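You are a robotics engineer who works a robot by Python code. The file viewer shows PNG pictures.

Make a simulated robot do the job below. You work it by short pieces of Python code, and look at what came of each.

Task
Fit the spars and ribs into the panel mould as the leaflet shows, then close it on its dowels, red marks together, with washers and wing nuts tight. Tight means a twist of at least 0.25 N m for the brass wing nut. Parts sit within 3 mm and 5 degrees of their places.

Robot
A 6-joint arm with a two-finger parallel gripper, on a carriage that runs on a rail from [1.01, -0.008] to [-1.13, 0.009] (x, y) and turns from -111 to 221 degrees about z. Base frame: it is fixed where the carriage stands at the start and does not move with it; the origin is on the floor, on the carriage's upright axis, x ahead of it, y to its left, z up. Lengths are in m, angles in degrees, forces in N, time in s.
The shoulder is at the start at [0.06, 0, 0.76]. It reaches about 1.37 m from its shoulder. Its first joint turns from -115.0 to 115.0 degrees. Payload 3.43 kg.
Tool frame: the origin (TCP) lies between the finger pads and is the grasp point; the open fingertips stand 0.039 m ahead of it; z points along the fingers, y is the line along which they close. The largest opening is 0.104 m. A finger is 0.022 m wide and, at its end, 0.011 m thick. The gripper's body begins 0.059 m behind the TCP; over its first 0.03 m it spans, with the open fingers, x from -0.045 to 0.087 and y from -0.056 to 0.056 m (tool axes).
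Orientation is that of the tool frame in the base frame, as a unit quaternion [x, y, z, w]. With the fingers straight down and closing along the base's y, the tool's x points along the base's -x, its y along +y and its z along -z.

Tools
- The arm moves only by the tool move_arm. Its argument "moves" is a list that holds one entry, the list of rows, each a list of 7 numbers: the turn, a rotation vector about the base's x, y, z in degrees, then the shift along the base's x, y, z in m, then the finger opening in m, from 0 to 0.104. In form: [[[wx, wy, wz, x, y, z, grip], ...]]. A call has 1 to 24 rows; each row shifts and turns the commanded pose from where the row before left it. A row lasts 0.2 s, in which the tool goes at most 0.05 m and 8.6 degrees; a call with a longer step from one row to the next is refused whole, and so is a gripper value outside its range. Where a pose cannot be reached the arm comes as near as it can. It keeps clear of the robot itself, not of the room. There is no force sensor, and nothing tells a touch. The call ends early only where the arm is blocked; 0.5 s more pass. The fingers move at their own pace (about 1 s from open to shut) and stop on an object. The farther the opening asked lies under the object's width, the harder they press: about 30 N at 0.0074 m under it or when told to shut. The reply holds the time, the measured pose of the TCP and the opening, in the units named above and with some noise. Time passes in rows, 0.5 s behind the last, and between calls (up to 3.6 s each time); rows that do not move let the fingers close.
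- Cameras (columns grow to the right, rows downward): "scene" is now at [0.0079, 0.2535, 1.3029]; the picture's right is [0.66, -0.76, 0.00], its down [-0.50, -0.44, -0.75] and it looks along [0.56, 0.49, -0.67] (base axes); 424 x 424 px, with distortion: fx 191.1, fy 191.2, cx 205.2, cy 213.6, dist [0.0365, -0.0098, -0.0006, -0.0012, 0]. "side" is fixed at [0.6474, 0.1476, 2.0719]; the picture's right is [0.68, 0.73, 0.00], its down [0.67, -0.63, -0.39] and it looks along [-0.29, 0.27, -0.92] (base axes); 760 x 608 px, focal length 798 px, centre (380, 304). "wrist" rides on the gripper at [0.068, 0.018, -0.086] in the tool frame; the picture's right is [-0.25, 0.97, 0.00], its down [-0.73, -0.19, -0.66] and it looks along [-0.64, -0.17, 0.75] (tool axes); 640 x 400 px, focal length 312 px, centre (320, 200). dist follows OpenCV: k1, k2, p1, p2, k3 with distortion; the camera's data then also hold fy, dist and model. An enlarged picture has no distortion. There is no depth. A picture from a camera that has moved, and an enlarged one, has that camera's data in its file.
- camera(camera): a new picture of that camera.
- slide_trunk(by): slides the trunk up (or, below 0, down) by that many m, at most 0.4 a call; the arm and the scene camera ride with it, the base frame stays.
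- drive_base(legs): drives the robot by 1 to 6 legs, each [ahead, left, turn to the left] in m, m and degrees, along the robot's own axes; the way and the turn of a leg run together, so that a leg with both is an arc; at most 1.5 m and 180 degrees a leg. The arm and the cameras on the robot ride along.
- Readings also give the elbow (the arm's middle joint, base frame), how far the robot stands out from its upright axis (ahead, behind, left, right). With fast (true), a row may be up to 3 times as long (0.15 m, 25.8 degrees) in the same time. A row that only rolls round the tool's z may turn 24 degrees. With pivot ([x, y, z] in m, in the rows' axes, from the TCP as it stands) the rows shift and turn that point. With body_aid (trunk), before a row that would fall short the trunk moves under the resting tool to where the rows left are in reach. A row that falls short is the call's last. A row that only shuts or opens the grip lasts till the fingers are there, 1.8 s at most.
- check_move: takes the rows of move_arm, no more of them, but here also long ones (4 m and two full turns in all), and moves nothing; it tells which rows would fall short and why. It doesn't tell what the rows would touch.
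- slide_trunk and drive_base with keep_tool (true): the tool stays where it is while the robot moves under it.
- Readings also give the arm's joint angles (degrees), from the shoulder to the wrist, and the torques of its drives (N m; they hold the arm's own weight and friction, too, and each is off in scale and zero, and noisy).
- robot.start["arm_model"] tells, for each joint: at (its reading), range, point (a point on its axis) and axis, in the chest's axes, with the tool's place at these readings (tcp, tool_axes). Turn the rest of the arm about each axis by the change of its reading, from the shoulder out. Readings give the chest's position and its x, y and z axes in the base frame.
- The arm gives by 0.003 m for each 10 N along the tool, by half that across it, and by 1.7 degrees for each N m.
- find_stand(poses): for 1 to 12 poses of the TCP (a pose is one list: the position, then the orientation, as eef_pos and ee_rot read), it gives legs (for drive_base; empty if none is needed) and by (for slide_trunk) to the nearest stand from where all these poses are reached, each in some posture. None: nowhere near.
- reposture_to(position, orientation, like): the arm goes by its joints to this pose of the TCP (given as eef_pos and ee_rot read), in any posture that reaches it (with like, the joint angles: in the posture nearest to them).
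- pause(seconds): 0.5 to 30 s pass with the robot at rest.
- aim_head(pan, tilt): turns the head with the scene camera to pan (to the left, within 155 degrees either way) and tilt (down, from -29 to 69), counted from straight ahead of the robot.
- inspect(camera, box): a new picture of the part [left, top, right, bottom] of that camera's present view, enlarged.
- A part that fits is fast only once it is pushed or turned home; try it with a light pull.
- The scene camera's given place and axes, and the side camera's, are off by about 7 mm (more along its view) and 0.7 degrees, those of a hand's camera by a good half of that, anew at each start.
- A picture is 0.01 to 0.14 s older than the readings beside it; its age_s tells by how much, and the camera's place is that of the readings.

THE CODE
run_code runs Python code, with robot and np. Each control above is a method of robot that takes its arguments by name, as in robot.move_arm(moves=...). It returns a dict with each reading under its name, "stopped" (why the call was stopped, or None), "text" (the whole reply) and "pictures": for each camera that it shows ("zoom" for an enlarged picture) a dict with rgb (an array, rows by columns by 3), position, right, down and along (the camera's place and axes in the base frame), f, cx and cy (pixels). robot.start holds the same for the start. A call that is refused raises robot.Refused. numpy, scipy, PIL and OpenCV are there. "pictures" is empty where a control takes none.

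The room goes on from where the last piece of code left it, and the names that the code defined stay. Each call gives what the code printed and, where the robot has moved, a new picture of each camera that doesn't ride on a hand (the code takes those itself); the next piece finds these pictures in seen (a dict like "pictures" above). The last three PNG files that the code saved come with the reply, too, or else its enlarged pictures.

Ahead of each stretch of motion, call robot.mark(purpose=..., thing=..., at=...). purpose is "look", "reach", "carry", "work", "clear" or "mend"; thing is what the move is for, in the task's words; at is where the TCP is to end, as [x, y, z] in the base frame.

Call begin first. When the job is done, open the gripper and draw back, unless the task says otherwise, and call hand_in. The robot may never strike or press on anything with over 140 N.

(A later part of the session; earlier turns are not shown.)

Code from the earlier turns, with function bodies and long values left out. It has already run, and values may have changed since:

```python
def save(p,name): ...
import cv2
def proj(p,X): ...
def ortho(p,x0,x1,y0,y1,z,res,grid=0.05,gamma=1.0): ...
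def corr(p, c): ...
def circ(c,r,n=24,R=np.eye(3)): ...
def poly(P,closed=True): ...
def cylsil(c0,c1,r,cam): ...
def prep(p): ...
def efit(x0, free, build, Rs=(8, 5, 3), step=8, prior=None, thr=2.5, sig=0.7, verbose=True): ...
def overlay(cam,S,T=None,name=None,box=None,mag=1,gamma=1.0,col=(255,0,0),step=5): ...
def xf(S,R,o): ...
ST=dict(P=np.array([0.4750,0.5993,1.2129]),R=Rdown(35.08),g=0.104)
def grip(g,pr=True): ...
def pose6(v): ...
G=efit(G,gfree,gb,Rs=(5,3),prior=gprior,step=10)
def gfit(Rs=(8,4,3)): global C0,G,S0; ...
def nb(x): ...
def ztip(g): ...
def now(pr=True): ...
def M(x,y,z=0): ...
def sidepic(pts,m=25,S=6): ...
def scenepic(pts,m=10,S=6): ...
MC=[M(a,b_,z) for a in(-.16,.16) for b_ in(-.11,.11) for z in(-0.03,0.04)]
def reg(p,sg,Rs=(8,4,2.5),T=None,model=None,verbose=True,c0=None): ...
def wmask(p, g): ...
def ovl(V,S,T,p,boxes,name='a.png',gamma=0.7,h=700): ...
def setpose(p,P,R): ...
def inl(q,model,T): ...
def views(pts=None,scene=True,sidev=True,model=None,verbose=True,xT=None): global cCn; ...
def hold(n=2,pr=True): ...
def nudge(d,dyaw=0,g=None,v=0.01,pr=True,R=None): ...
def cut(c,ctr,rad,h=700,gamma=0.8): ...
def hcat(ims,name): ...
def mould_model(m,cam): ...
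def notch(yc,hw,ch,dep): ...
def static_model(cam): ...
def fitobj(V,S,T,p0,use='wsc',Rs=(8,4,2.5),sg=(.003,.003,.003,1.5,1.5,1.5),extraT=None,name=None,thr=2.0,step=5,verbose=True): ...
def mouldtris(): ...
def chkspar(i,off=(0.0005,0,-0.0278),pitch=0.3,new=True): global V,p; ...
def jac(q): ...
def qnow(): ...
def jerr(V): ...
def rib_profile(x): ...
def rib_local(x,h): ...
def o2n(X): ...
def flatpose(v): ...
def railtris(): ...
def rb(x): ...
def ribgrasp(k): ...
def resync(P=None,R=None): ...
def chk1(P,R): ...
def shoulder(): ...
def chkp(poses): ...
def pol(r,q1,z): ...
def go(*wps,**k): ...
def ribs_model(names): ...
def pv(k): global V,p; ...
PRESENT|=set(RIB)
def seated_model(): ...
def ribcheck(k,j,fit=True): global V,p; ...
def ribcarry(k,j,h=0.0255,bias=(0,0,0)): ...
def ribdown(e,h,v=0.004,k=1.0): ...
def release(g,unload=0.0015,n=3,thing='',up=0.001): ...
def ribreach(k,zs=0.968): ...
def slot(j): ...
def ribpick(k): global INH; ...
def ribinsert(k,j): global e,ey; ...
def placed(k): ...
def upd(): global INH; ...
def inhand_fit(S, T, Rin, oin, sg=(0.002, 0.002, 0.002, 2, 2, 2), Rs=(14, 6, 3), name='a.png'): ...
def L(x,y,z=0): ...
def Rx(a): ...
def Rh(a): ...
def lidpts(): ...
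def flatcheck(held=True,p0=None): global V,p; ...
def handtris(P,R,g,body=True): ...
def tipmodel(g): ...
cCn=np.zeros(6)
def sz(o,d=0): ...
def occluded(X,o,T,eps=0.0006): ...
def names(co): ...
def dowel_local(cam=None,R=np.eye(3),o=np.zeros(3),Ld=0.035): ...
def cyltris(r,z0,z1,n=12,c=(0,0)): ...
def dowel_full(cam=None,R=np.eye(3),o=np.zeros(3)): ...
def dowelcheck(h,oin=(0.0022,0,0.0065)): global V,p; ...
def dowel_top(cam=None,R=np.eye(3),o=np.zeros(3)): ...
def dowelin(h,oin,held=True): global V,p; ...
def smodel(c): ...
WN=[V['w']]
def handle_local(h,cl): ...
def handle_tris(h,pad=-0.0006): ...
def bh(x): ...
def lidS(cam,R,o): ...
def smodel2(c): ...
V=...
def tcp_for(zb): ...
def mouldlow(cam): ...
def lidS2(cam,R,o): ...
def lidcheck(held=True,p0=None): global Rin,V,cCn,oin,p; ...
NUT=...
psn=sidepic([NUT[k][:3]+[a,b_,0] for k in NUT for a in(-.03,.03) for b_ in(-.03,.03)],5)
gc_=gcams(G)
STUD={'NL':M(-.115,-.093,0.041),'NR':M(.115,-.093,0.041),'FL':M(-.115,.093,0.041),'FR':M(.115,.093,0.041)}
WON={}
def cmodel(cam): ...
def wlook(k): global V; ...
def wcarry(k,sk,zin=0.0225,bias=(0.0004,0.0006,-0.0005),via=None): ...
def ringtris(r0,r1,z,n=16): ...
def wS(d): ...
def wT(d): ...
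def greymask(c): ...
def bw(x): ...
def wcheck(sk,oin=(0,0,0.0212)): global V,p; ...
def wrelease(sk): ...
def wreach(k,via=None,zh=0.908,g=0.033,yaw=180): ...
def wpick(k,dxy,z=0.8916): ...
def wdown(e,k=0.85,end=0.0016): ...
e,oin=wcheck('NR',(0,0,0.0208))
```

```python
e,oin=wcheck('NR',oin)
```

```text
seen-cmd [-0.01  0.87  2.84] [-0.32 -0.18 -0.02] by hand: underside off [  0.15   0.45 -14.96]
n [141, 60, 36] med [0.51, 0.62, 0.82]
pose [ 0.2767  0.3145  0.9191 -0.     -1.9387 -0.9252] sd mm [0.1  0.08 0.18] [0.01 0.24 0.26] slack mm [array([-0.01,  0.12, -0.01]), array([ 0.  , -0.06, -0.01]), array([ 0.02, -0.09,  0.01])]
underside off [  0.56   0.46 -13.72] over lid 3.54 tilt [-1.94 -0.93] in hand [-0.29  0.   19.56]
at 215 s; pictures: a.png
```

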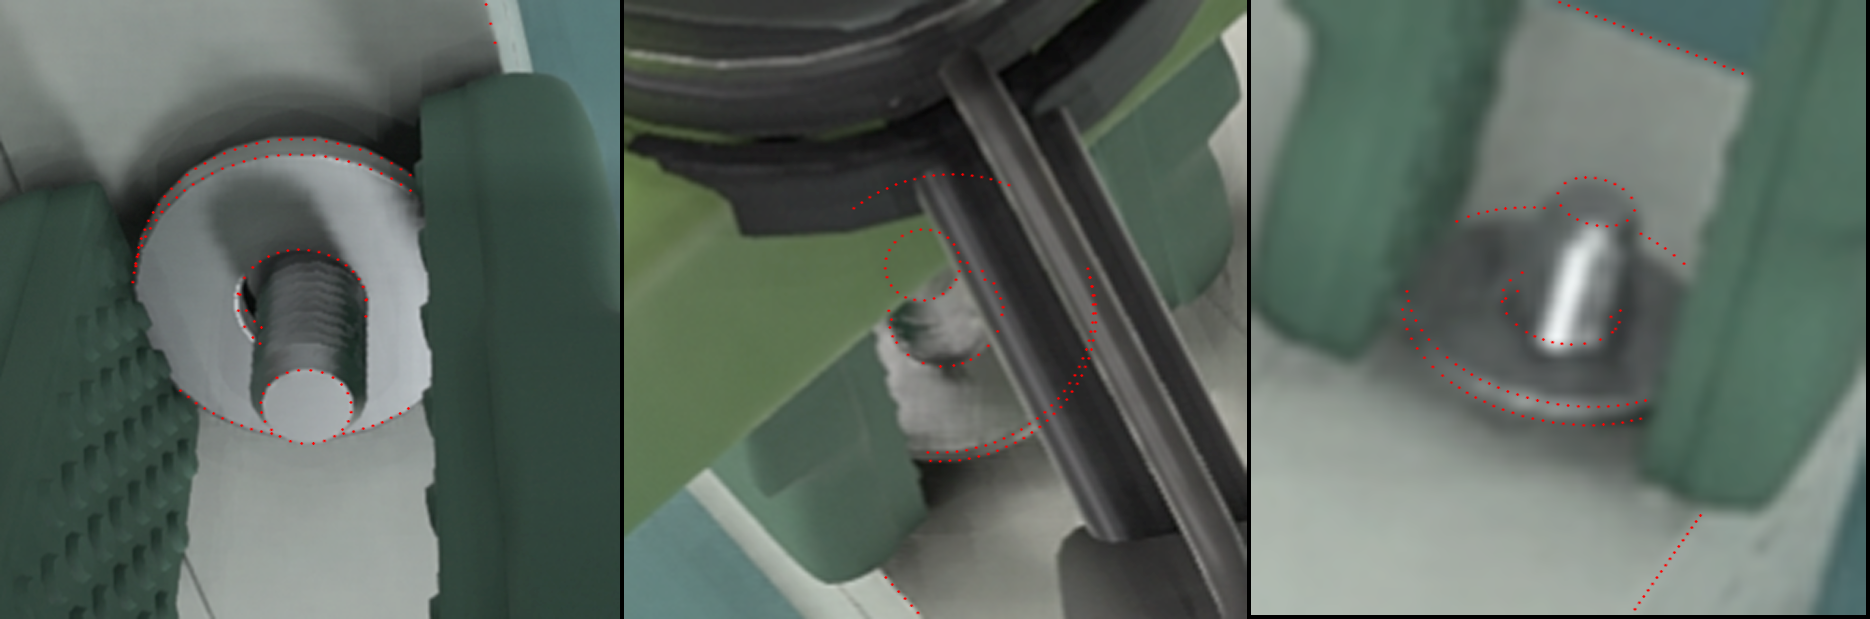

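```python
wrelease('NR')
P0=ST['P'].copy();w=G['w4']
robot.mark(purpose='reach',thing='washer',at=[float(w[0]),float(w[1]),0.8845])
go(((P0[0],P0[1],0.978),None,0.031,0.028),((w[0],w[1]-0.004,0.955),None,0.031),((w[0]+0.0008,w[1]-0.0004,0.8935),None,0.031,0.018),rnd=0.025)
```

```text
t 216.1 rows 3 stop None cmd [0.2769 0.3138 0.9399] err mm [-0.8  0.1  2.1] deg [-0.23 -0.11 -0.11] gap 0.0325 
   q [14.9, 25.8, 0.0, 124.8, -0.3, 29.3, -152.9] tq [4.54, -44.68, 0.7, -4.06, -0.33, -0.56, 0.03] chest z 0.9336
t 219.8 rows 17 stop None cmd [0.5465 0.636  0.8935] err mm [-0.8  1.7  1.2] deg [-0.23 -0.23 -0.11] gap 0.0309 
   q [5.4, 54.1, 0.0, 66.0, -0.2, 59.9, -143.5] tq [5.16, -74.43, 0.87, -10.04, -0.37, -0.6, 0.09] chest z 0.9338
at 220 s; pictures: scene, side
```

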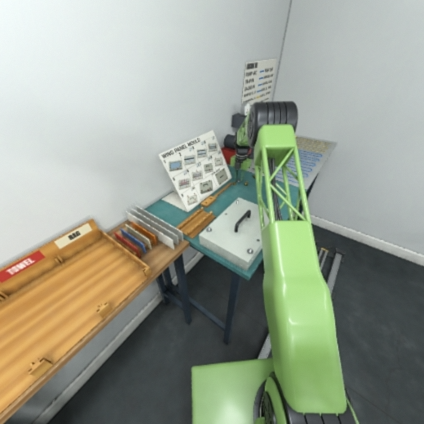

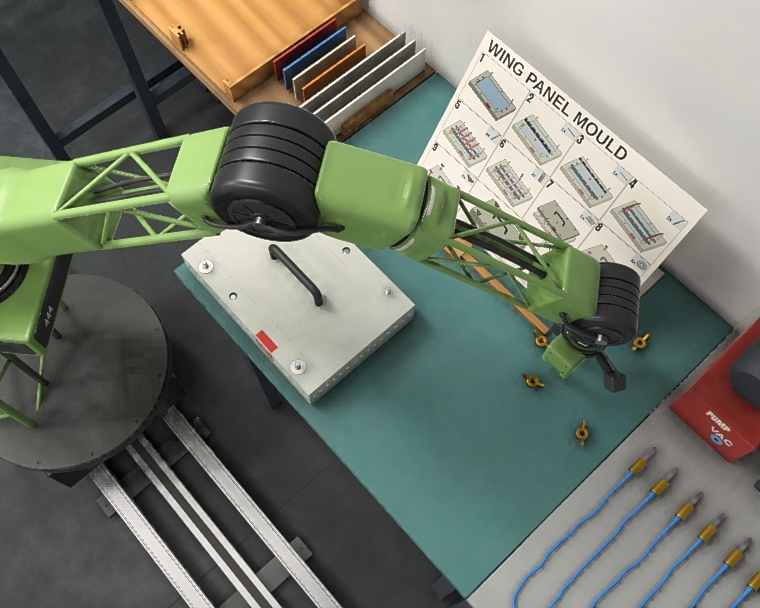

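```python
wlook('w4')
ps=sidepic([STUD['NR']+[a,b_,0] for a in(-.04,.04) for b_ in(-.04,.04)],5);pc=corr(corr(scenepic(MC+[G['w4']]),G['cC0']),cCn);hcat([cut(ps,WON['NR'],0.03,h=500),cut(pc,WON['NR'],0.03,h=500),cut(V['s'],G['w4']+[0,0,0.01],0.05,h=500),cut(pc,G['w4']+[0,0,0.01],0.05,h=480)],'b.png')
```

```text
seen-cmd [-0.68  0.91  1.97] [-0.14 -0.14 -0.12] to washer [ 0.12  0.51 33.46] readings [-0.   1.3 32.7] [ 1.   0.4 33.2]
at 220 s; pictures: a.png, b.png
```

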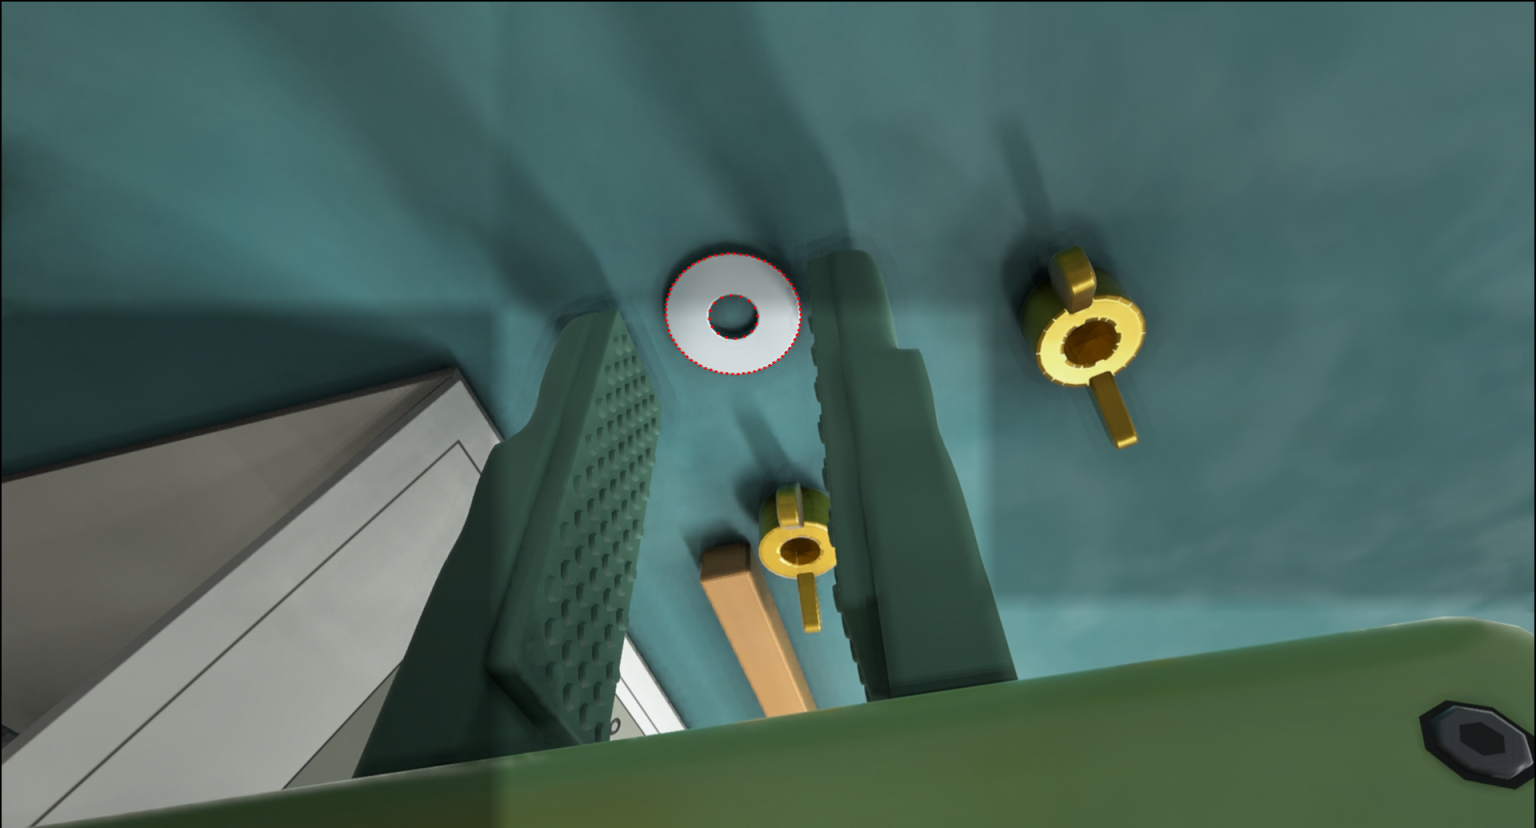

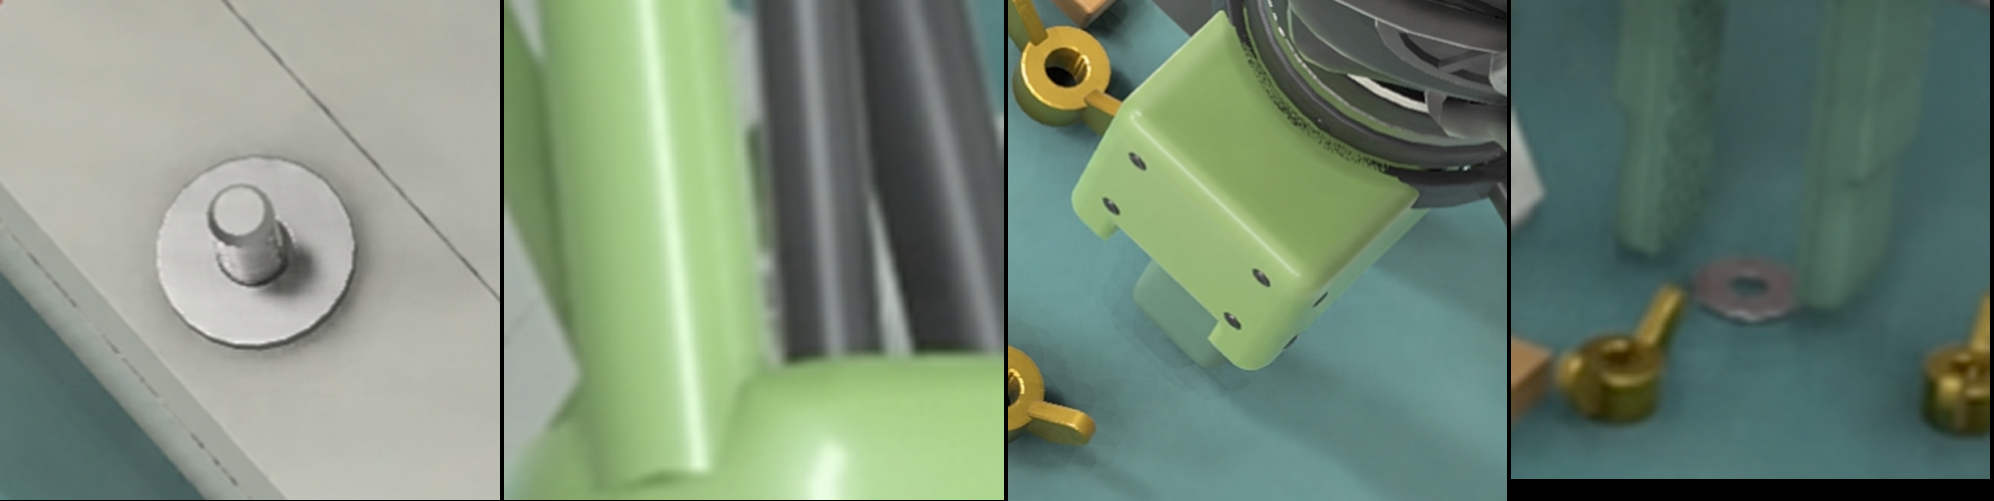

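```python
WN.append(V['w'])
P0=ST['P'].copy()
go((P0+[0,-0.0002,-0.0119],None,0.0278,0.005),ramp=2)
r=grip(0.018);print(r['finger_gap'])
```

```text
t 220.8 rows 4 stop None cmd [0.5465 0.6358 0.8816] err mm [-1.4  0.3  5.6] deg [-0.11 -0.23 -0.11] gap 0.0271 
   q [5.4, 54.5, 0.0, 66.3, -0.1, 59.0, -143.6] tq [4.92, -67.34, 1.41, -7.86, -0.29, -0.49, 0.03] chest z 0.9339
t 221.6 rows 1 stop None cmd [0.5465 0.6358 0.8816] err mm [0.3 1.3 2.9] deg [-0.11 -0.23 -0.11] gap 0.022 
   q [5.4, 54.5, 0.0, 66.4, -0.1, 59.0, -143.7] tq [5.68, -70.08, 0.17, -7.89, -0.37, -0.63, 0.22] chest z 0.9338
0.022
at 222 s; pictures: scene, side
```

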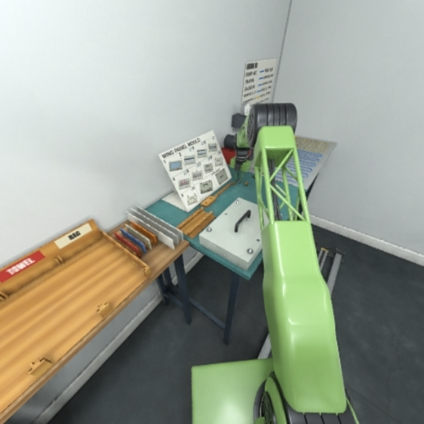

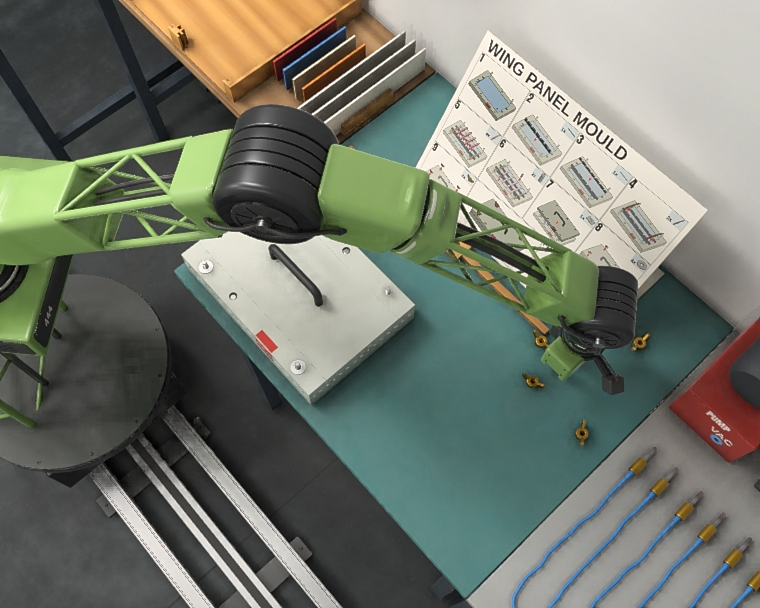

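```python
wlook('w4');hcat([cut(V['w'],G['w4'],0.025)],'a.png')
```

```text
seen-cmd [-0.11  0.47  3.4 ] [ 0.09 -0.08 -0.19] to washer [ 0.69 -0.13 22.99] readings [ 1.1  0.7 22.5] [ 0.4 -0.  21.7]
at 222 s; pictures: a.png
```

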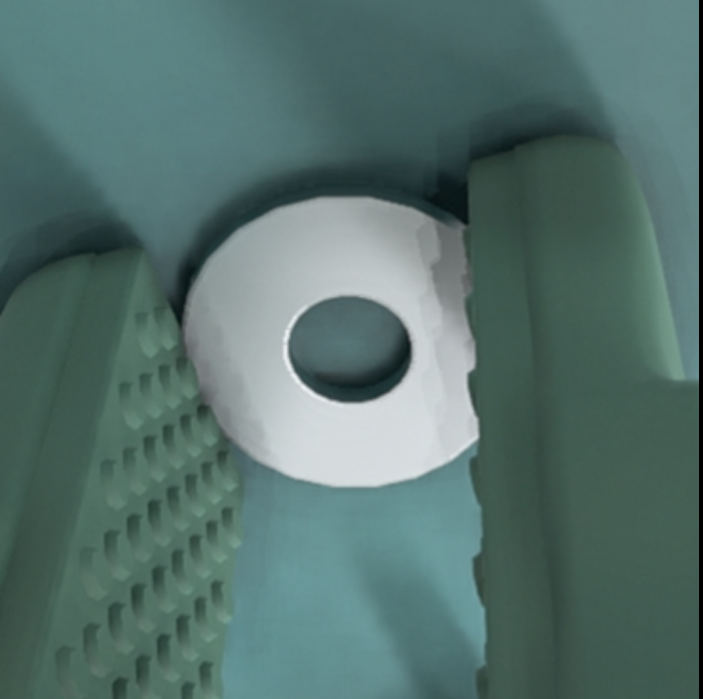

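```python
PRESENT.discard('w4');s_=STUD['FR'];P1=ST['P'].copy()
tg=s_+[0.0008,-0.0005,0.003+0.0245-0.002]
robot.mark(purpose='carry',thing='washer',at=[float(s_[0]),float(s_[1]),0.939])
go((P1+[0,0,0.012],None,None,0.008),((P1[0]-0.005,P1[1]-0.003,0.955),None,None,0.025),(tg+[0,0,0.02],None,None),(tg,None,None,0.009),rnd=0.03)
```

```text
t 225.1 rows 15 stop None cmd [0.2781 0.4996 0.9564] err mm [-2.5  3.   1.4] deg [-0.23  0.    0.  ] gap 0.022 
   q [1.4, 30.4, 0.0, 111.0, -0.1, 38.7, -139.6] tq [4.6, -50.51, 0.82, -6.64, -0.38, -0.62, 0.14] chest z 0.9338
at 225 s; pictures: scene, side
```

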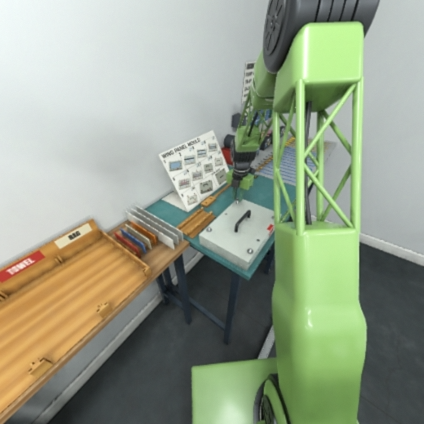

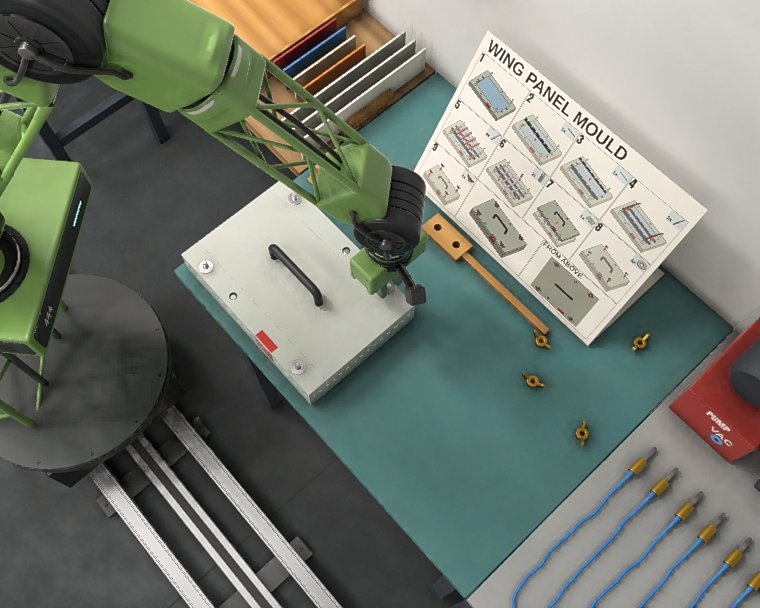

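```python
e,oin=wcheck('FR',(-0.0006,0,0.0226))
```

```text
seen-cmd [-1.87  1.15  2.37] [-0.15  0.01 -0.14] by hand: underside off [-1.67  0.6   3.27]
n [165, 49, 41] med [0.43, 0.47, 0.74]
pose [ 0.2758  0.5007  0.9361 -0.     -1.6881 -0.1113] sd mm [0.1  0.09 0.17] [0.01 0.23 0.28] slack mm [array([0.08, 0.17, 0.01]), array([-0.06, -0.14, -0.02]), array([0.02, 0.05, 0.07])]
underside off [-1.49  0.68  3.23] over lid 20.49 tilt [-1.69 -0.11] in hand [-0.42 -0.08 22.65]
at 225 s; pictures: a.png
```

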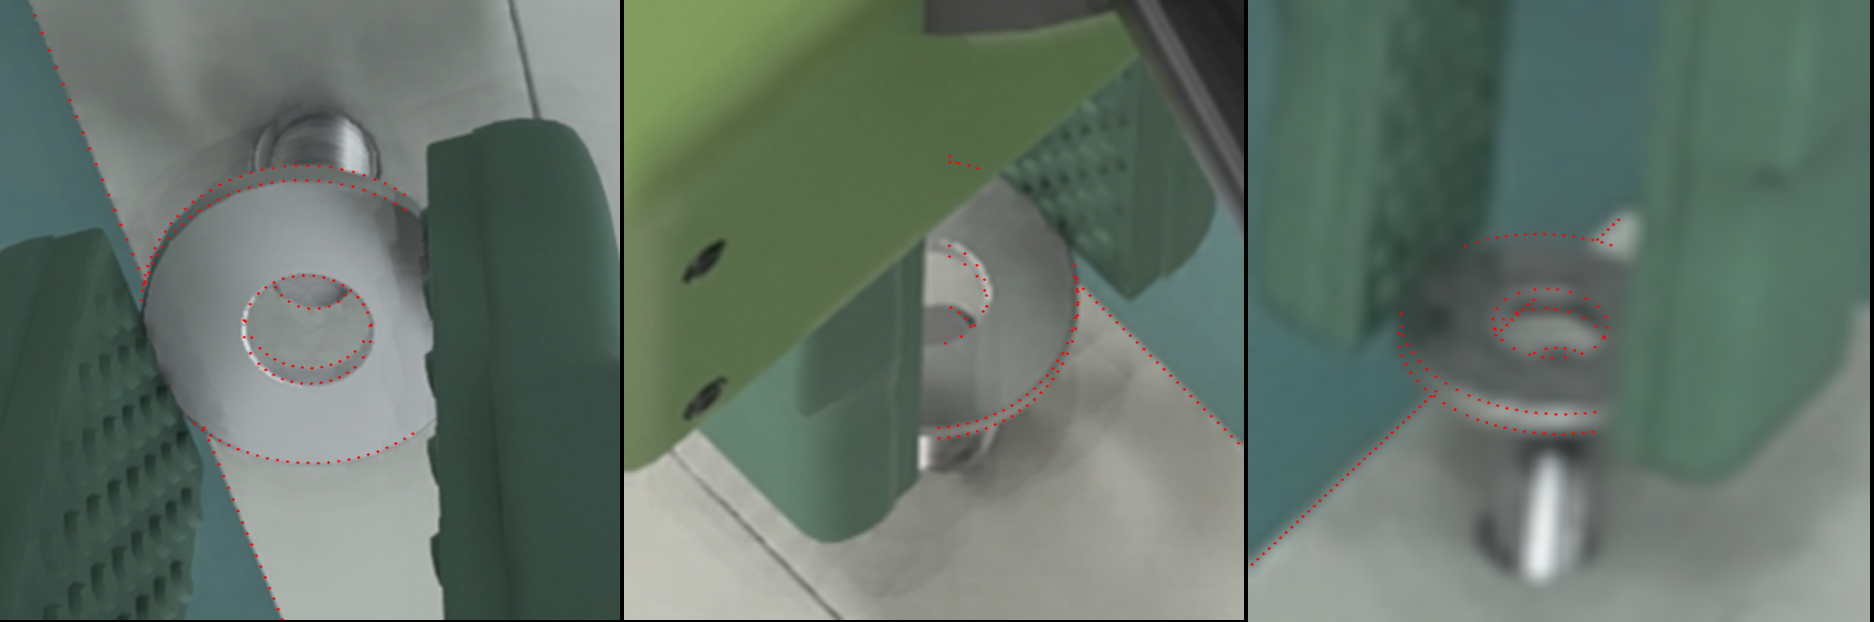

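```python
wdown(np.array([-0.0008,0.0007,e[2]]),k=1.0,end=0.001)
```

```text
t 226.7 rows 6 stop None cmd [0.2789 0.4989 0.9369] err mm [-1.9  0.9  2. ] deg [-0.11  0.    0.  ] gap 0.022 
   q [1.6, 31.6, 0.0, 111.9, 0.0, 36.6, -139.9] tq [7.0, -51.42, 1.26, -4.73, -0.69, -0.24, 0.14] chest z 0.9338
at 227 s; pictures: scene, side
```

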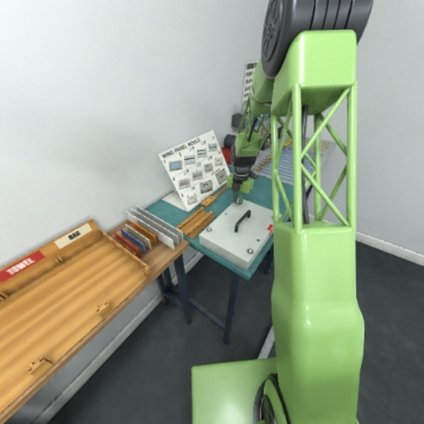

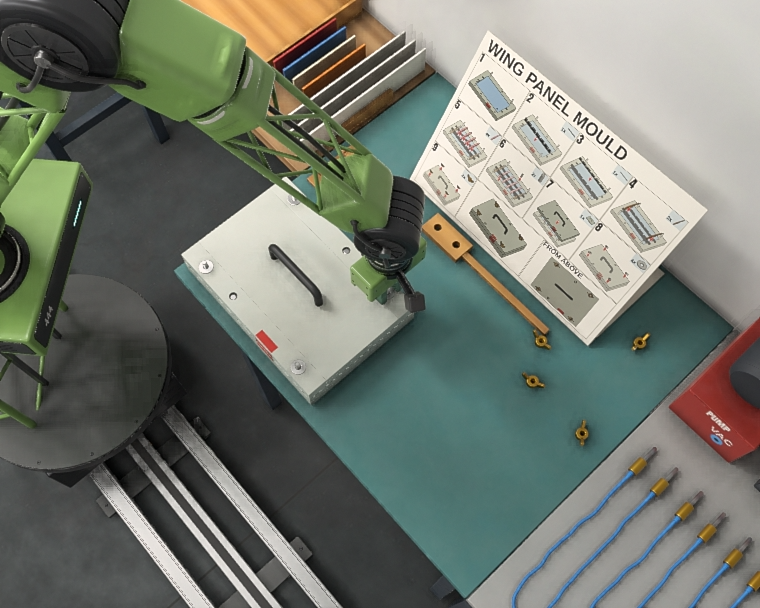

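```python
e,oin=wcheck('FR',oin)
# wing nut model; origin: centre of the hub's top, wings along local x
ND=dict(rh=0.009,hh=0.012,rb=0.0044,t=0.002,pr=np.array([0.007,0.0,0.0165,0.0115,0.0185,0.012,0.0205,0.0105,0.021,0.0075,0.016,-0.005,0.009,-0.009]))
def wingprof(d): return np.array(d['pr']).reshape(-1,2)
def nutS(d,cl):
    S=[circ((0,0,0),d['rh'],24),circ((0,0,0),d['rb'],16),circ((0,0,-d['hh']),d['rh'],24),cylsil((0,0,-0.001),(0,0,-d['hh']+0.001),d['rh'],cl)]
    P=wingprof(d)
    for sx in(-1,1):
        for sy in(-1,1): S.append(poly([(sx*a,sy*d['t'],z) for a,z in P],False))
    return np.concatenate(S)
def nutT(d,sh=0.0003):
    T=[cyltris(d['rh']-sh,-d['hh']+sh,-sh,12)]
    P=wingprof(d);c=P.mean(0);P=c+(P-c)*0.94
    for sx in(-1,1):
        for i in range(len(P)):
            a,b_=P[i],P[(i+1)%len(P)];t=d['t']-sh
            for sy in(-1,1): T.append([[(sx*c[0],sy*t,c[1]),(sx*a[0],sy*t,a[1]),(sx*b_[0],sy*t,b_[1])]])
            T.append([[(sx*a[0],t,a[1]),(sx*a[0],-t,a[1]),(sx*b_[0],t,b_[1])],[(sx*a[0],-t,a[1]),(sx*b_[0],-t,b_[1]),(sx*b_[0],t,b_[1])]])
    return np.concatenate([np.array(t,float) for t in T])
def nutview(c,n,d):
    R,o=pose6(n);return c,xf(nutS(d,dict(position=R.T@(c['position']-o))),R,o),np.concatenate([xf(nutT(d),R,o)]+([c['T']] if 'T' in c else []))
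NB=[psn,gc_[2],WN[0],WN[1],WN[2],gc_[1]]
ims=[]
for c in NB:
    _,S,T=nutview(c,NUT['B'],ND);im=overlay(cut(c,NUT['B'][:3],0.03,h=600),S,T,step=7);ims.append(np.pad(im,((0,610-im.shape[0]),(0,610-im.shape[1]),(0,0))))
save(np.vstack([np.hstack(ims[:3]),np.hstack(ims[3:])]),'b.png')
```

```text
seen-cmd [-1.03  0.28  2.23] [-0.08 -0.   -0.13] by hand: underside off [  0.15  -0.87 -16.41]
n [128, 43, 27] med [0.34, 0.43, 0.48]
pose [ 0.2772  0.4993  0.9163  0.     -0.7088  1.4313] sd mm [0.1  0.09 0.18] [0.01 0.28 0.31] slack mm [array([-0.  ,  0.02,  0.02]), array([ 0.02, -0.08, -0.03]), array([-0.05,  0.21,  0.07])]
underside off [ -0.04  -0.8  -16.59] over lid 0.68 tilt [-0.71  1.43] in hand [-0.61 -0.15 22.82]
at 227 s; pictures: a.png, b.png
```

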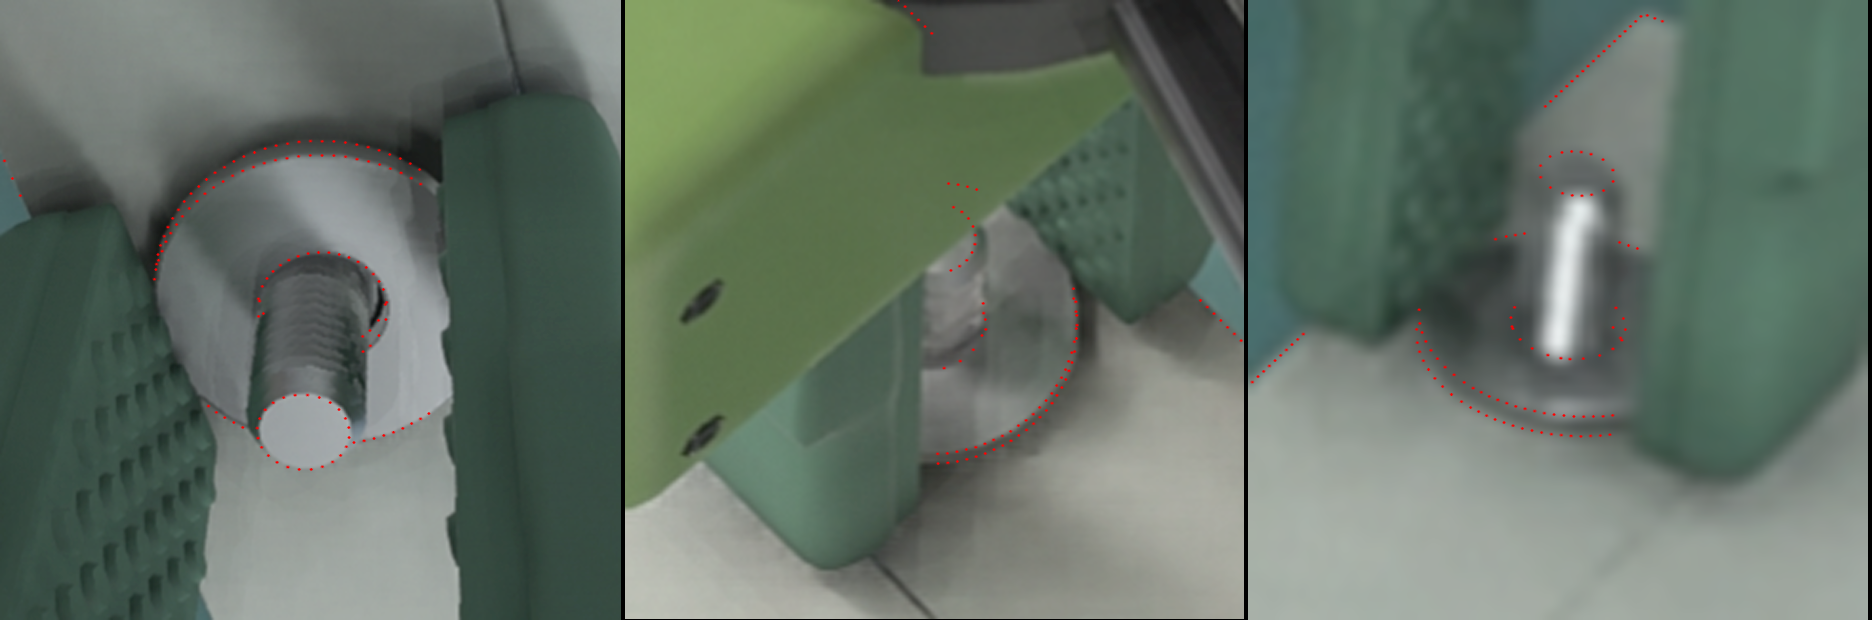

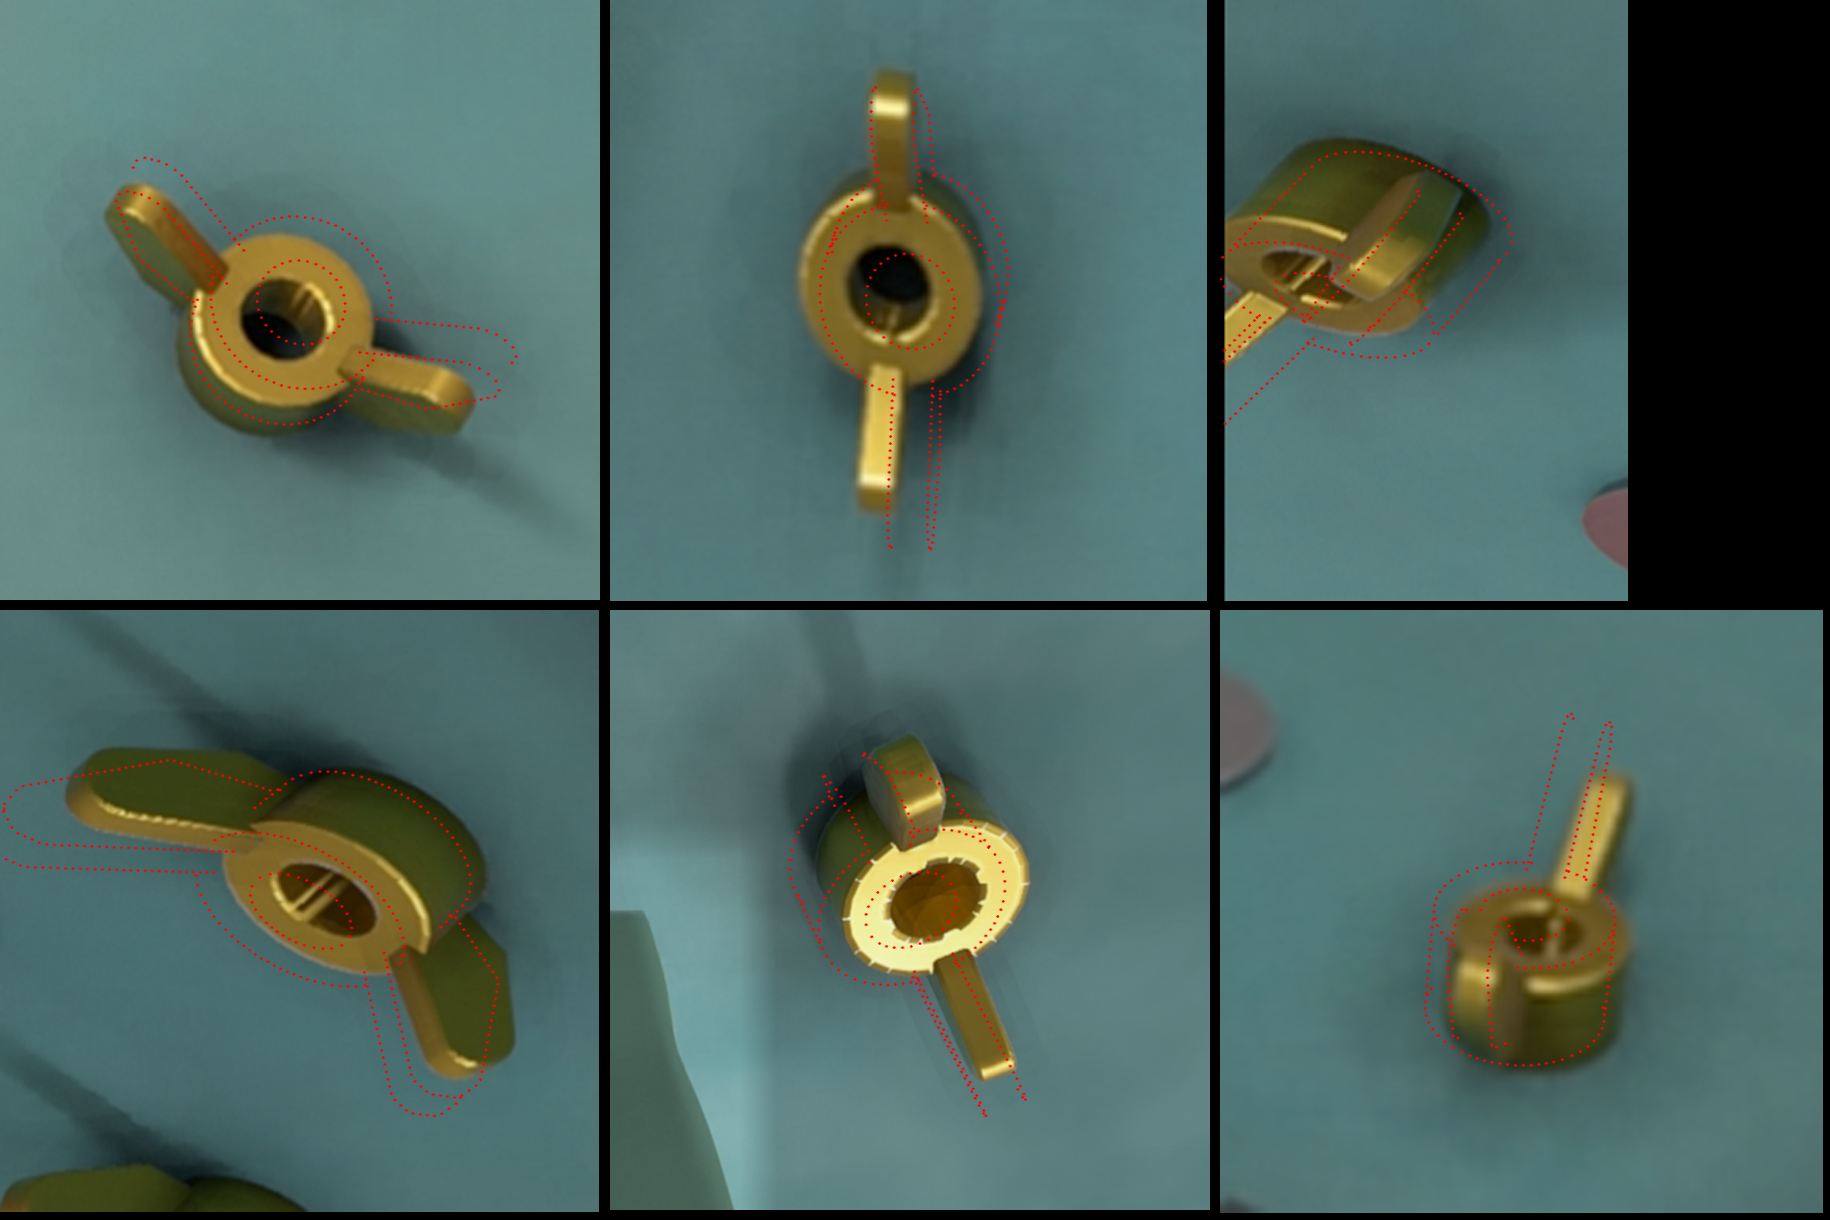

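```python
def brass(c,ctr=None,rad=0.04):
    q=dict(c)
    if ctr is not None:
        uv=proj(c,ctr);rp=rad*c['f']/((np.array(ctr)-c['position'])@c['along']);Hh,Ww=c['rgb'].shape[:2]
        x0,y0,x1,y1=int(max(0,uv[0]-rp)),int(max(0,uv[1]-rp)),int(min(Ww,uv[0]+rp)),int(min(Hh,uv[1]+rp))
        q={k:c[k] for k in('position','right','down','along','f')};q['cx']=c['cx']-x0;q['cy']=c['cy']-y0;q['rgb']=c['rgb'][y0:y1,x0:x1]
        if 'T' in c: q['T']=c['T']
    r_=q['rgb'].astype(np.float32);q['orig']=q['rgb']
    v=((r_[...,0]+r_[...,1])/2-r_[...,2])/(r_.sum(-1)/3+12)
    q['rgb']=np.repeat((np.clip((v-0.08)/0.45,0,1)*200).astype(np.uint8)[...,None],3,-1)
    return q
hcat([cv2.resize(brass(c,NUT['B'][:3],0.03)['rgb'],(320,320)) for c in NB],'a.png')
```

```text
at 227 s; pictures: a.png
```

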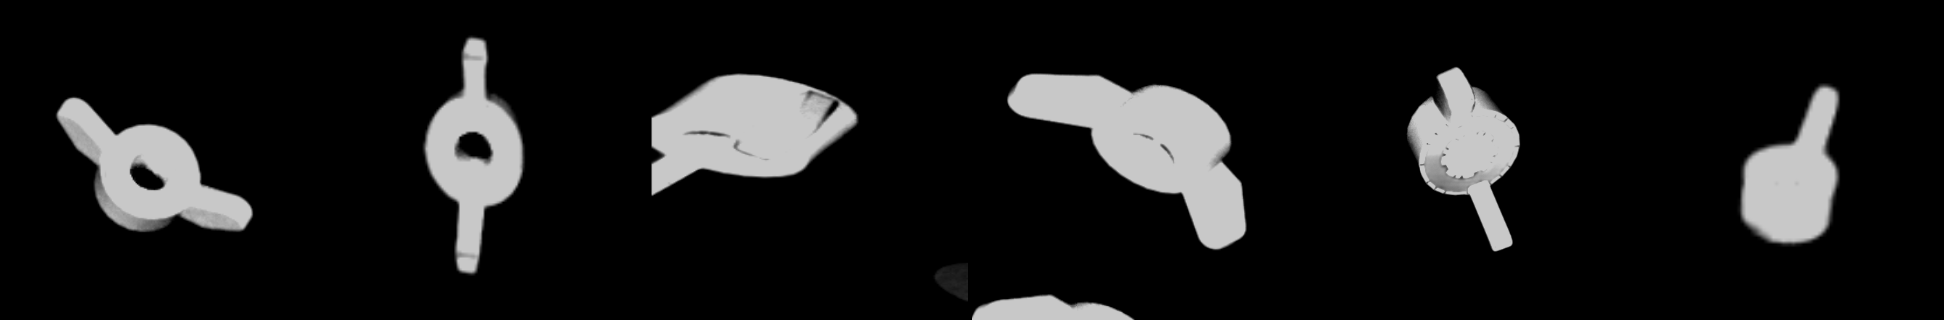

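```python
def sub(c,ctr,rad):
    q=brass(c,ctr,rad);o=dict(q);o['rgb']=q['orig'];prep(q);prep(o);return q,o
def slack(c,e,ctr):
    q=dict(c);q['position']=c['position']+e[0]*c['right']+e[1]*c['down'];return q
ND=dict(rh=0.009,hh=0.0105,rb=0.0044,t=0.0018,pr=np.array([0.007,0.0,0.0155,0.0085,0.0175,0.009,0.0192,0.0078,0.0195,0.0045,0.014,-0.0055,0.009,-0.008]))
subs=[sub(c,NUT['B'][:3],0.034) for c in NB]
x=dict(ND,n=np.array([0.5297,0.5778,0.8705,18.]),**{'e%d'%i:np.zeros(2) for i in range(6)})
def mk(j):
    return lambda x:[nutview(slack(s_[j],x['e%d'%i],0),x['n'],x) for i,s_ in enumerate(subs)]
es=['e%d'%i for i in range(6)];sge=[.0001,.0005,.0005,.0004,.0004,.0003]
pri=lambda y:np.concatenate([y[k]/s_ for k,s_ in zip(es,sge)])
x=efit(x,['n']+es,mk(0),Rs=(10,6),step=3,prior=pri,thr=10)
p0_=ND['pr'].copy()
pri2=lambda y:np.r_[pri(y),(y['pr']-p0_)/0.001,(y['n'][2]-y['hh']-0.860)/0.0003]
x=efit(x,['n','rh','hh','t','pr']+es,mk(0),Rs=(8,5,3),step=3,prior=pri2,thr=10)
x=efit(x,['n','rh','hh','t','rb','pr']+es,mk(1),Rs=(3,2.5),step=3,prior=pri2)
print({k:np.round(x[k],5) for k in ['n','rh','hh','t','rb']},(x['pr']*1000).round(1).reshape(-1,2).tolist(),[(x[k]*1000).round(2) for k in es])
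ims=[]
for c,S,T in mk(1)(x):
    im=overlay(cut(c,x['n'][:3],0.026,h=600),S,T,step=7);ims.append(np.pad(im,((0,610-im.shape[0]),(0,610-im.shape[1]),(0,0))))
save(np.vstack([np.hstack(ims[:3]),np.hstack(ims[3:])]),'b.png')
```

```text
n [172, 109, 112, 207, 312, 68] med [1.44, 1.05, 0.7, 1.39, 1.23, 0.65]
n [179, 110, 114, 203, 267, 59] med [0.63, 0.71, 0.39, 0.24, 0.31, 0.54]
n [204, 122, 180, 318, 364, 85] med [0.15, 0.39, 0.59, 0.39, 0.3, 0.37]
{'n': array([ 0.53  ,  0.5777,  0.8708, 13.2121]), 'rh': np.float64(0.00898), 'hh': np.float64(0.01047), 't': np.float64(0.00191), 'rb': np.float64(0.00428)} [[7.2, -0.2], [15.8, 7.7], [17.6, 7.9], [19.6, 6.5], [20.4, 3.0], [13.8, -6.6], [9.0, -7.8]] [array([0.03, 0.06]), array([0.04, 0.01]), array([-0.01,  0.2 ]), array([-0.1 , -0.01]), array([-0.41, -0.15]), array([ 0.11, -0.26])]
at 227 s; pictures: b.png
```

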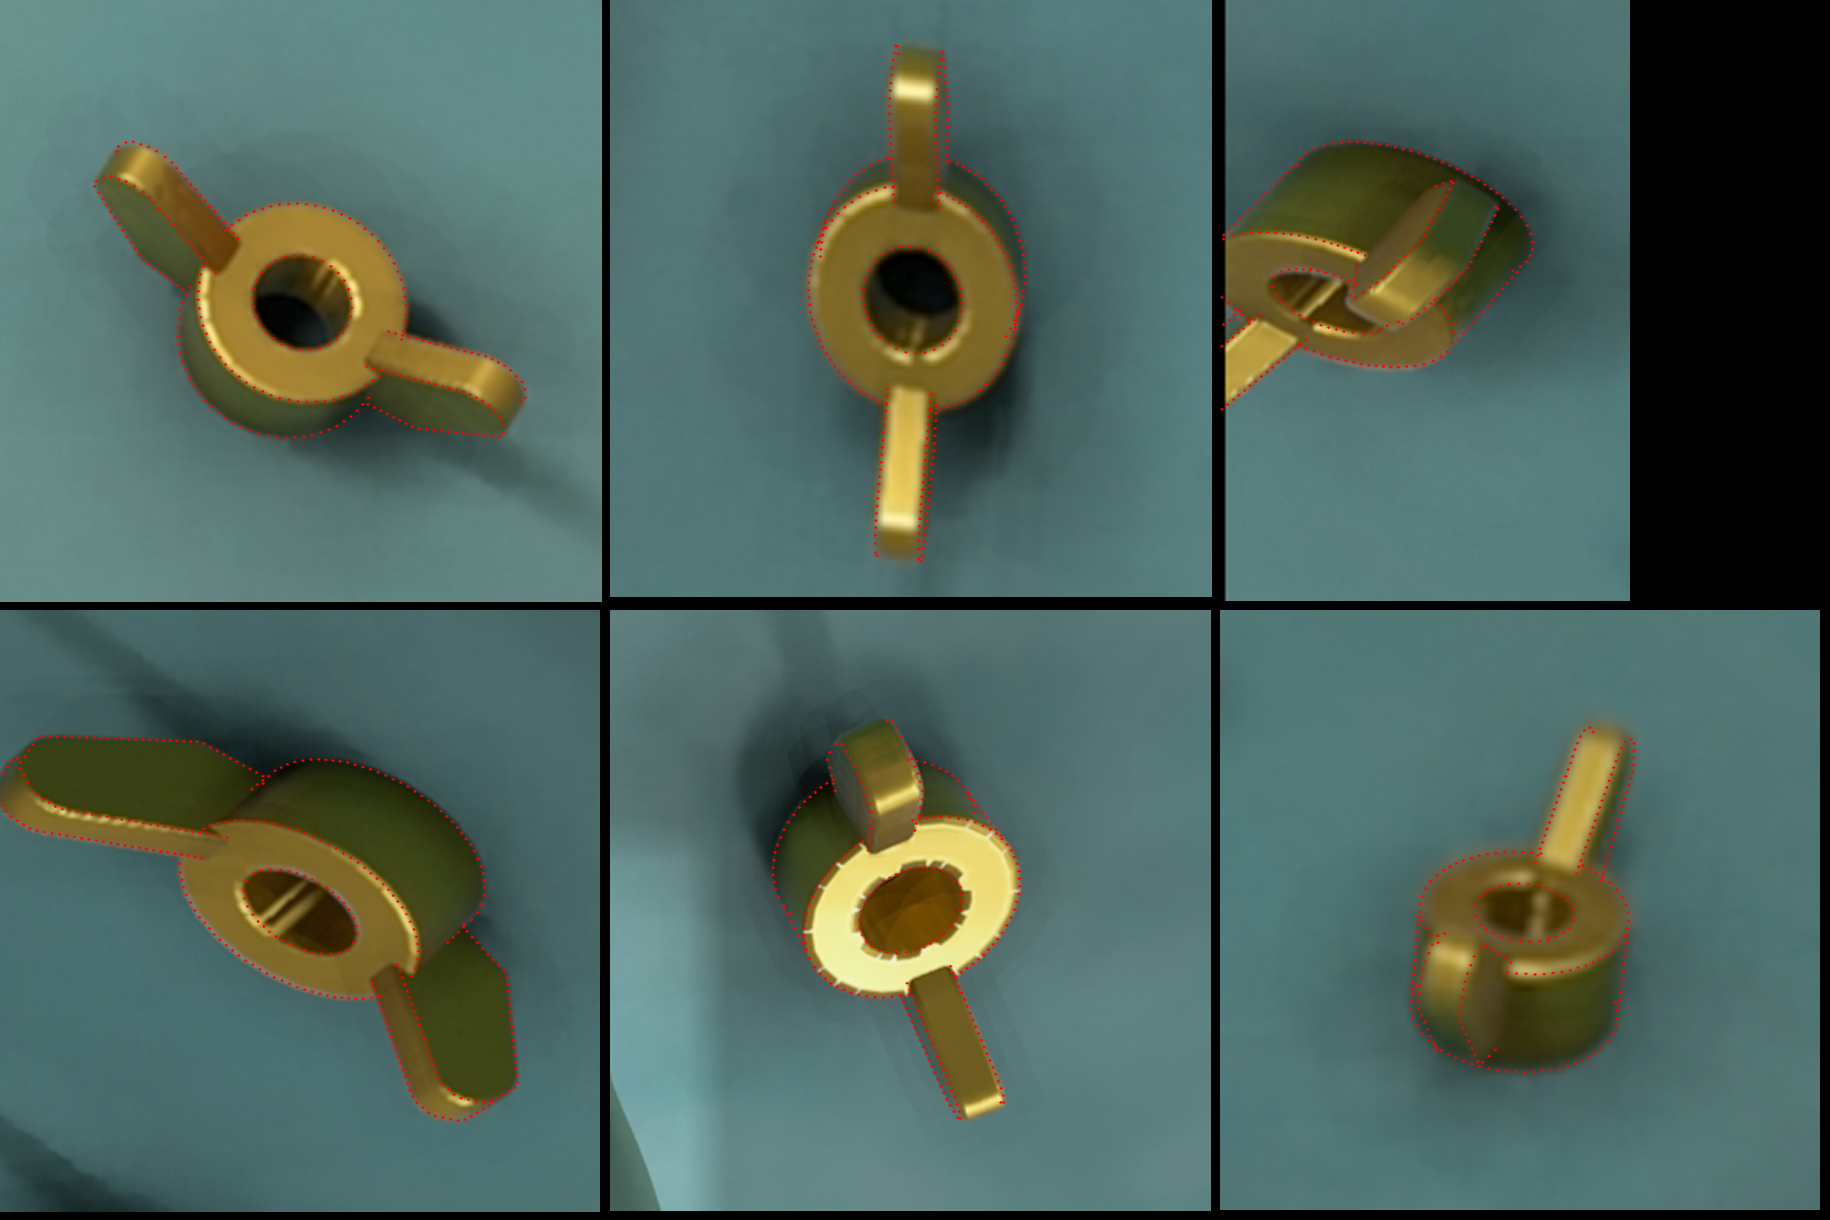

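```python
for k in ['rh','hh','t','rb','pr']: ND[k]=x[k]
NUT['B']=x['n'].copy();NT=nutT(ND)
def nutfit(k,cams,n0):
    ss=[]
    for c in cams:
        uv=proj(c,n0[:3])
        if 20<uv[0]<c['rgb'].shape[1]-20 and 20<uv[1]<c['rgb'].shape[0]-20 and (n0[:3]-c['position'])@c['along']>0: ss.append(sub(c,n0[:3],0.036))
    es=['e%d'%i for i in range(len(ss))]
    x=dict(n=np.array(n0,float),**{e_:np.zeros(2) for e_ in es})
    mk=lambda j:(lambda x:[nutview(slack(s_[j],x['e%d'%i],0),x['n'],ND) for i,s_ in enumerate(ss)])
    pri=lambda y:np.r_[np.concatenate([y[e_]/(0.0001 if i==0 else 0.0004) for i,e_ in enumerate(es)]),(y['n'][2]-0.8706)/0.0002]
    x=efit(x,['n']+es,mk(0),Rs=(16,10,6),step=3,prior=pri,thr=10,verbose=False)
    x=efit(x,['n']+es,mk(1),Rs=(3,2.5),step=3,prior=pri)
    print(k,x['n'],[(x[e_]*1000).round(1) for e_ in es]);NUT[k]=x['n']
    return [overlay(cut(c,x['n'][:3],0.03,h=320),S,T,step=5) for c,S,T in mk(1)(x)]
rows=[]
for k,n0 in(('A',(0.493,0.638,0.8706,-2)),('C',(0.64,0.575,0.8706,-53)),('D',(0.60,0.757,0.8706,90))):
    ims=nutfit(k,NB+[gc_[3]],np.array(n0))
    ims=[np.pad(i,((0,326-i.shape[0]),(0,326-i.shape[1]),(0,0))) for i in ims][:6]
    rows.append(np.hstack(ims+[np.zeros_like(ims[0])]*(6-len(ims))))
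save(np.vstack(rows),'a.png')
ps2=sidepic([(a,b_,0.86) for a in(0.44,0.70) for b_ in(0.52,0.84)],5)
save(ortho(ps2,0.44,0.70,0.52,0.84,0.8702,0.00025,grid=0.02),'b.png')
```

```text
n [191, 127, 212, 249, 221, 91, 154] med [0.19, 0.31, 0.47, 0.66, 0.45, 0.4, 0.28]
A [ 0.4929  0.6372  0.8709 -5.056 ] [array([0. , 0.1]), array([ 0., -0.]), array([-0.1,  0.2]), array([-0.1,  0.1]), array([-0.2, -0.4]), array([ 0.1, -0.2]), array([-0.,  0.])]
n [215, 98, 98] med [0.18, 0.32, 0.38]
C [  0.6385   0.5721   0.8706 -52.8733] [array([0., 0.]), array([ 0.1, -0.1]), array([-0., -0.])]
n [189, 95, 69, 125] med [0.4, 0.32, 0.52, 0.4]
D [ 0.6023  0.7515  0.8706 89.586 ] [array([0., 0.]), array([ 0.3, -0.1]), array([ 0.2, -0.1]), array([0.3, 0. ])]
at 227 s; pictures: a.png, b.png
```

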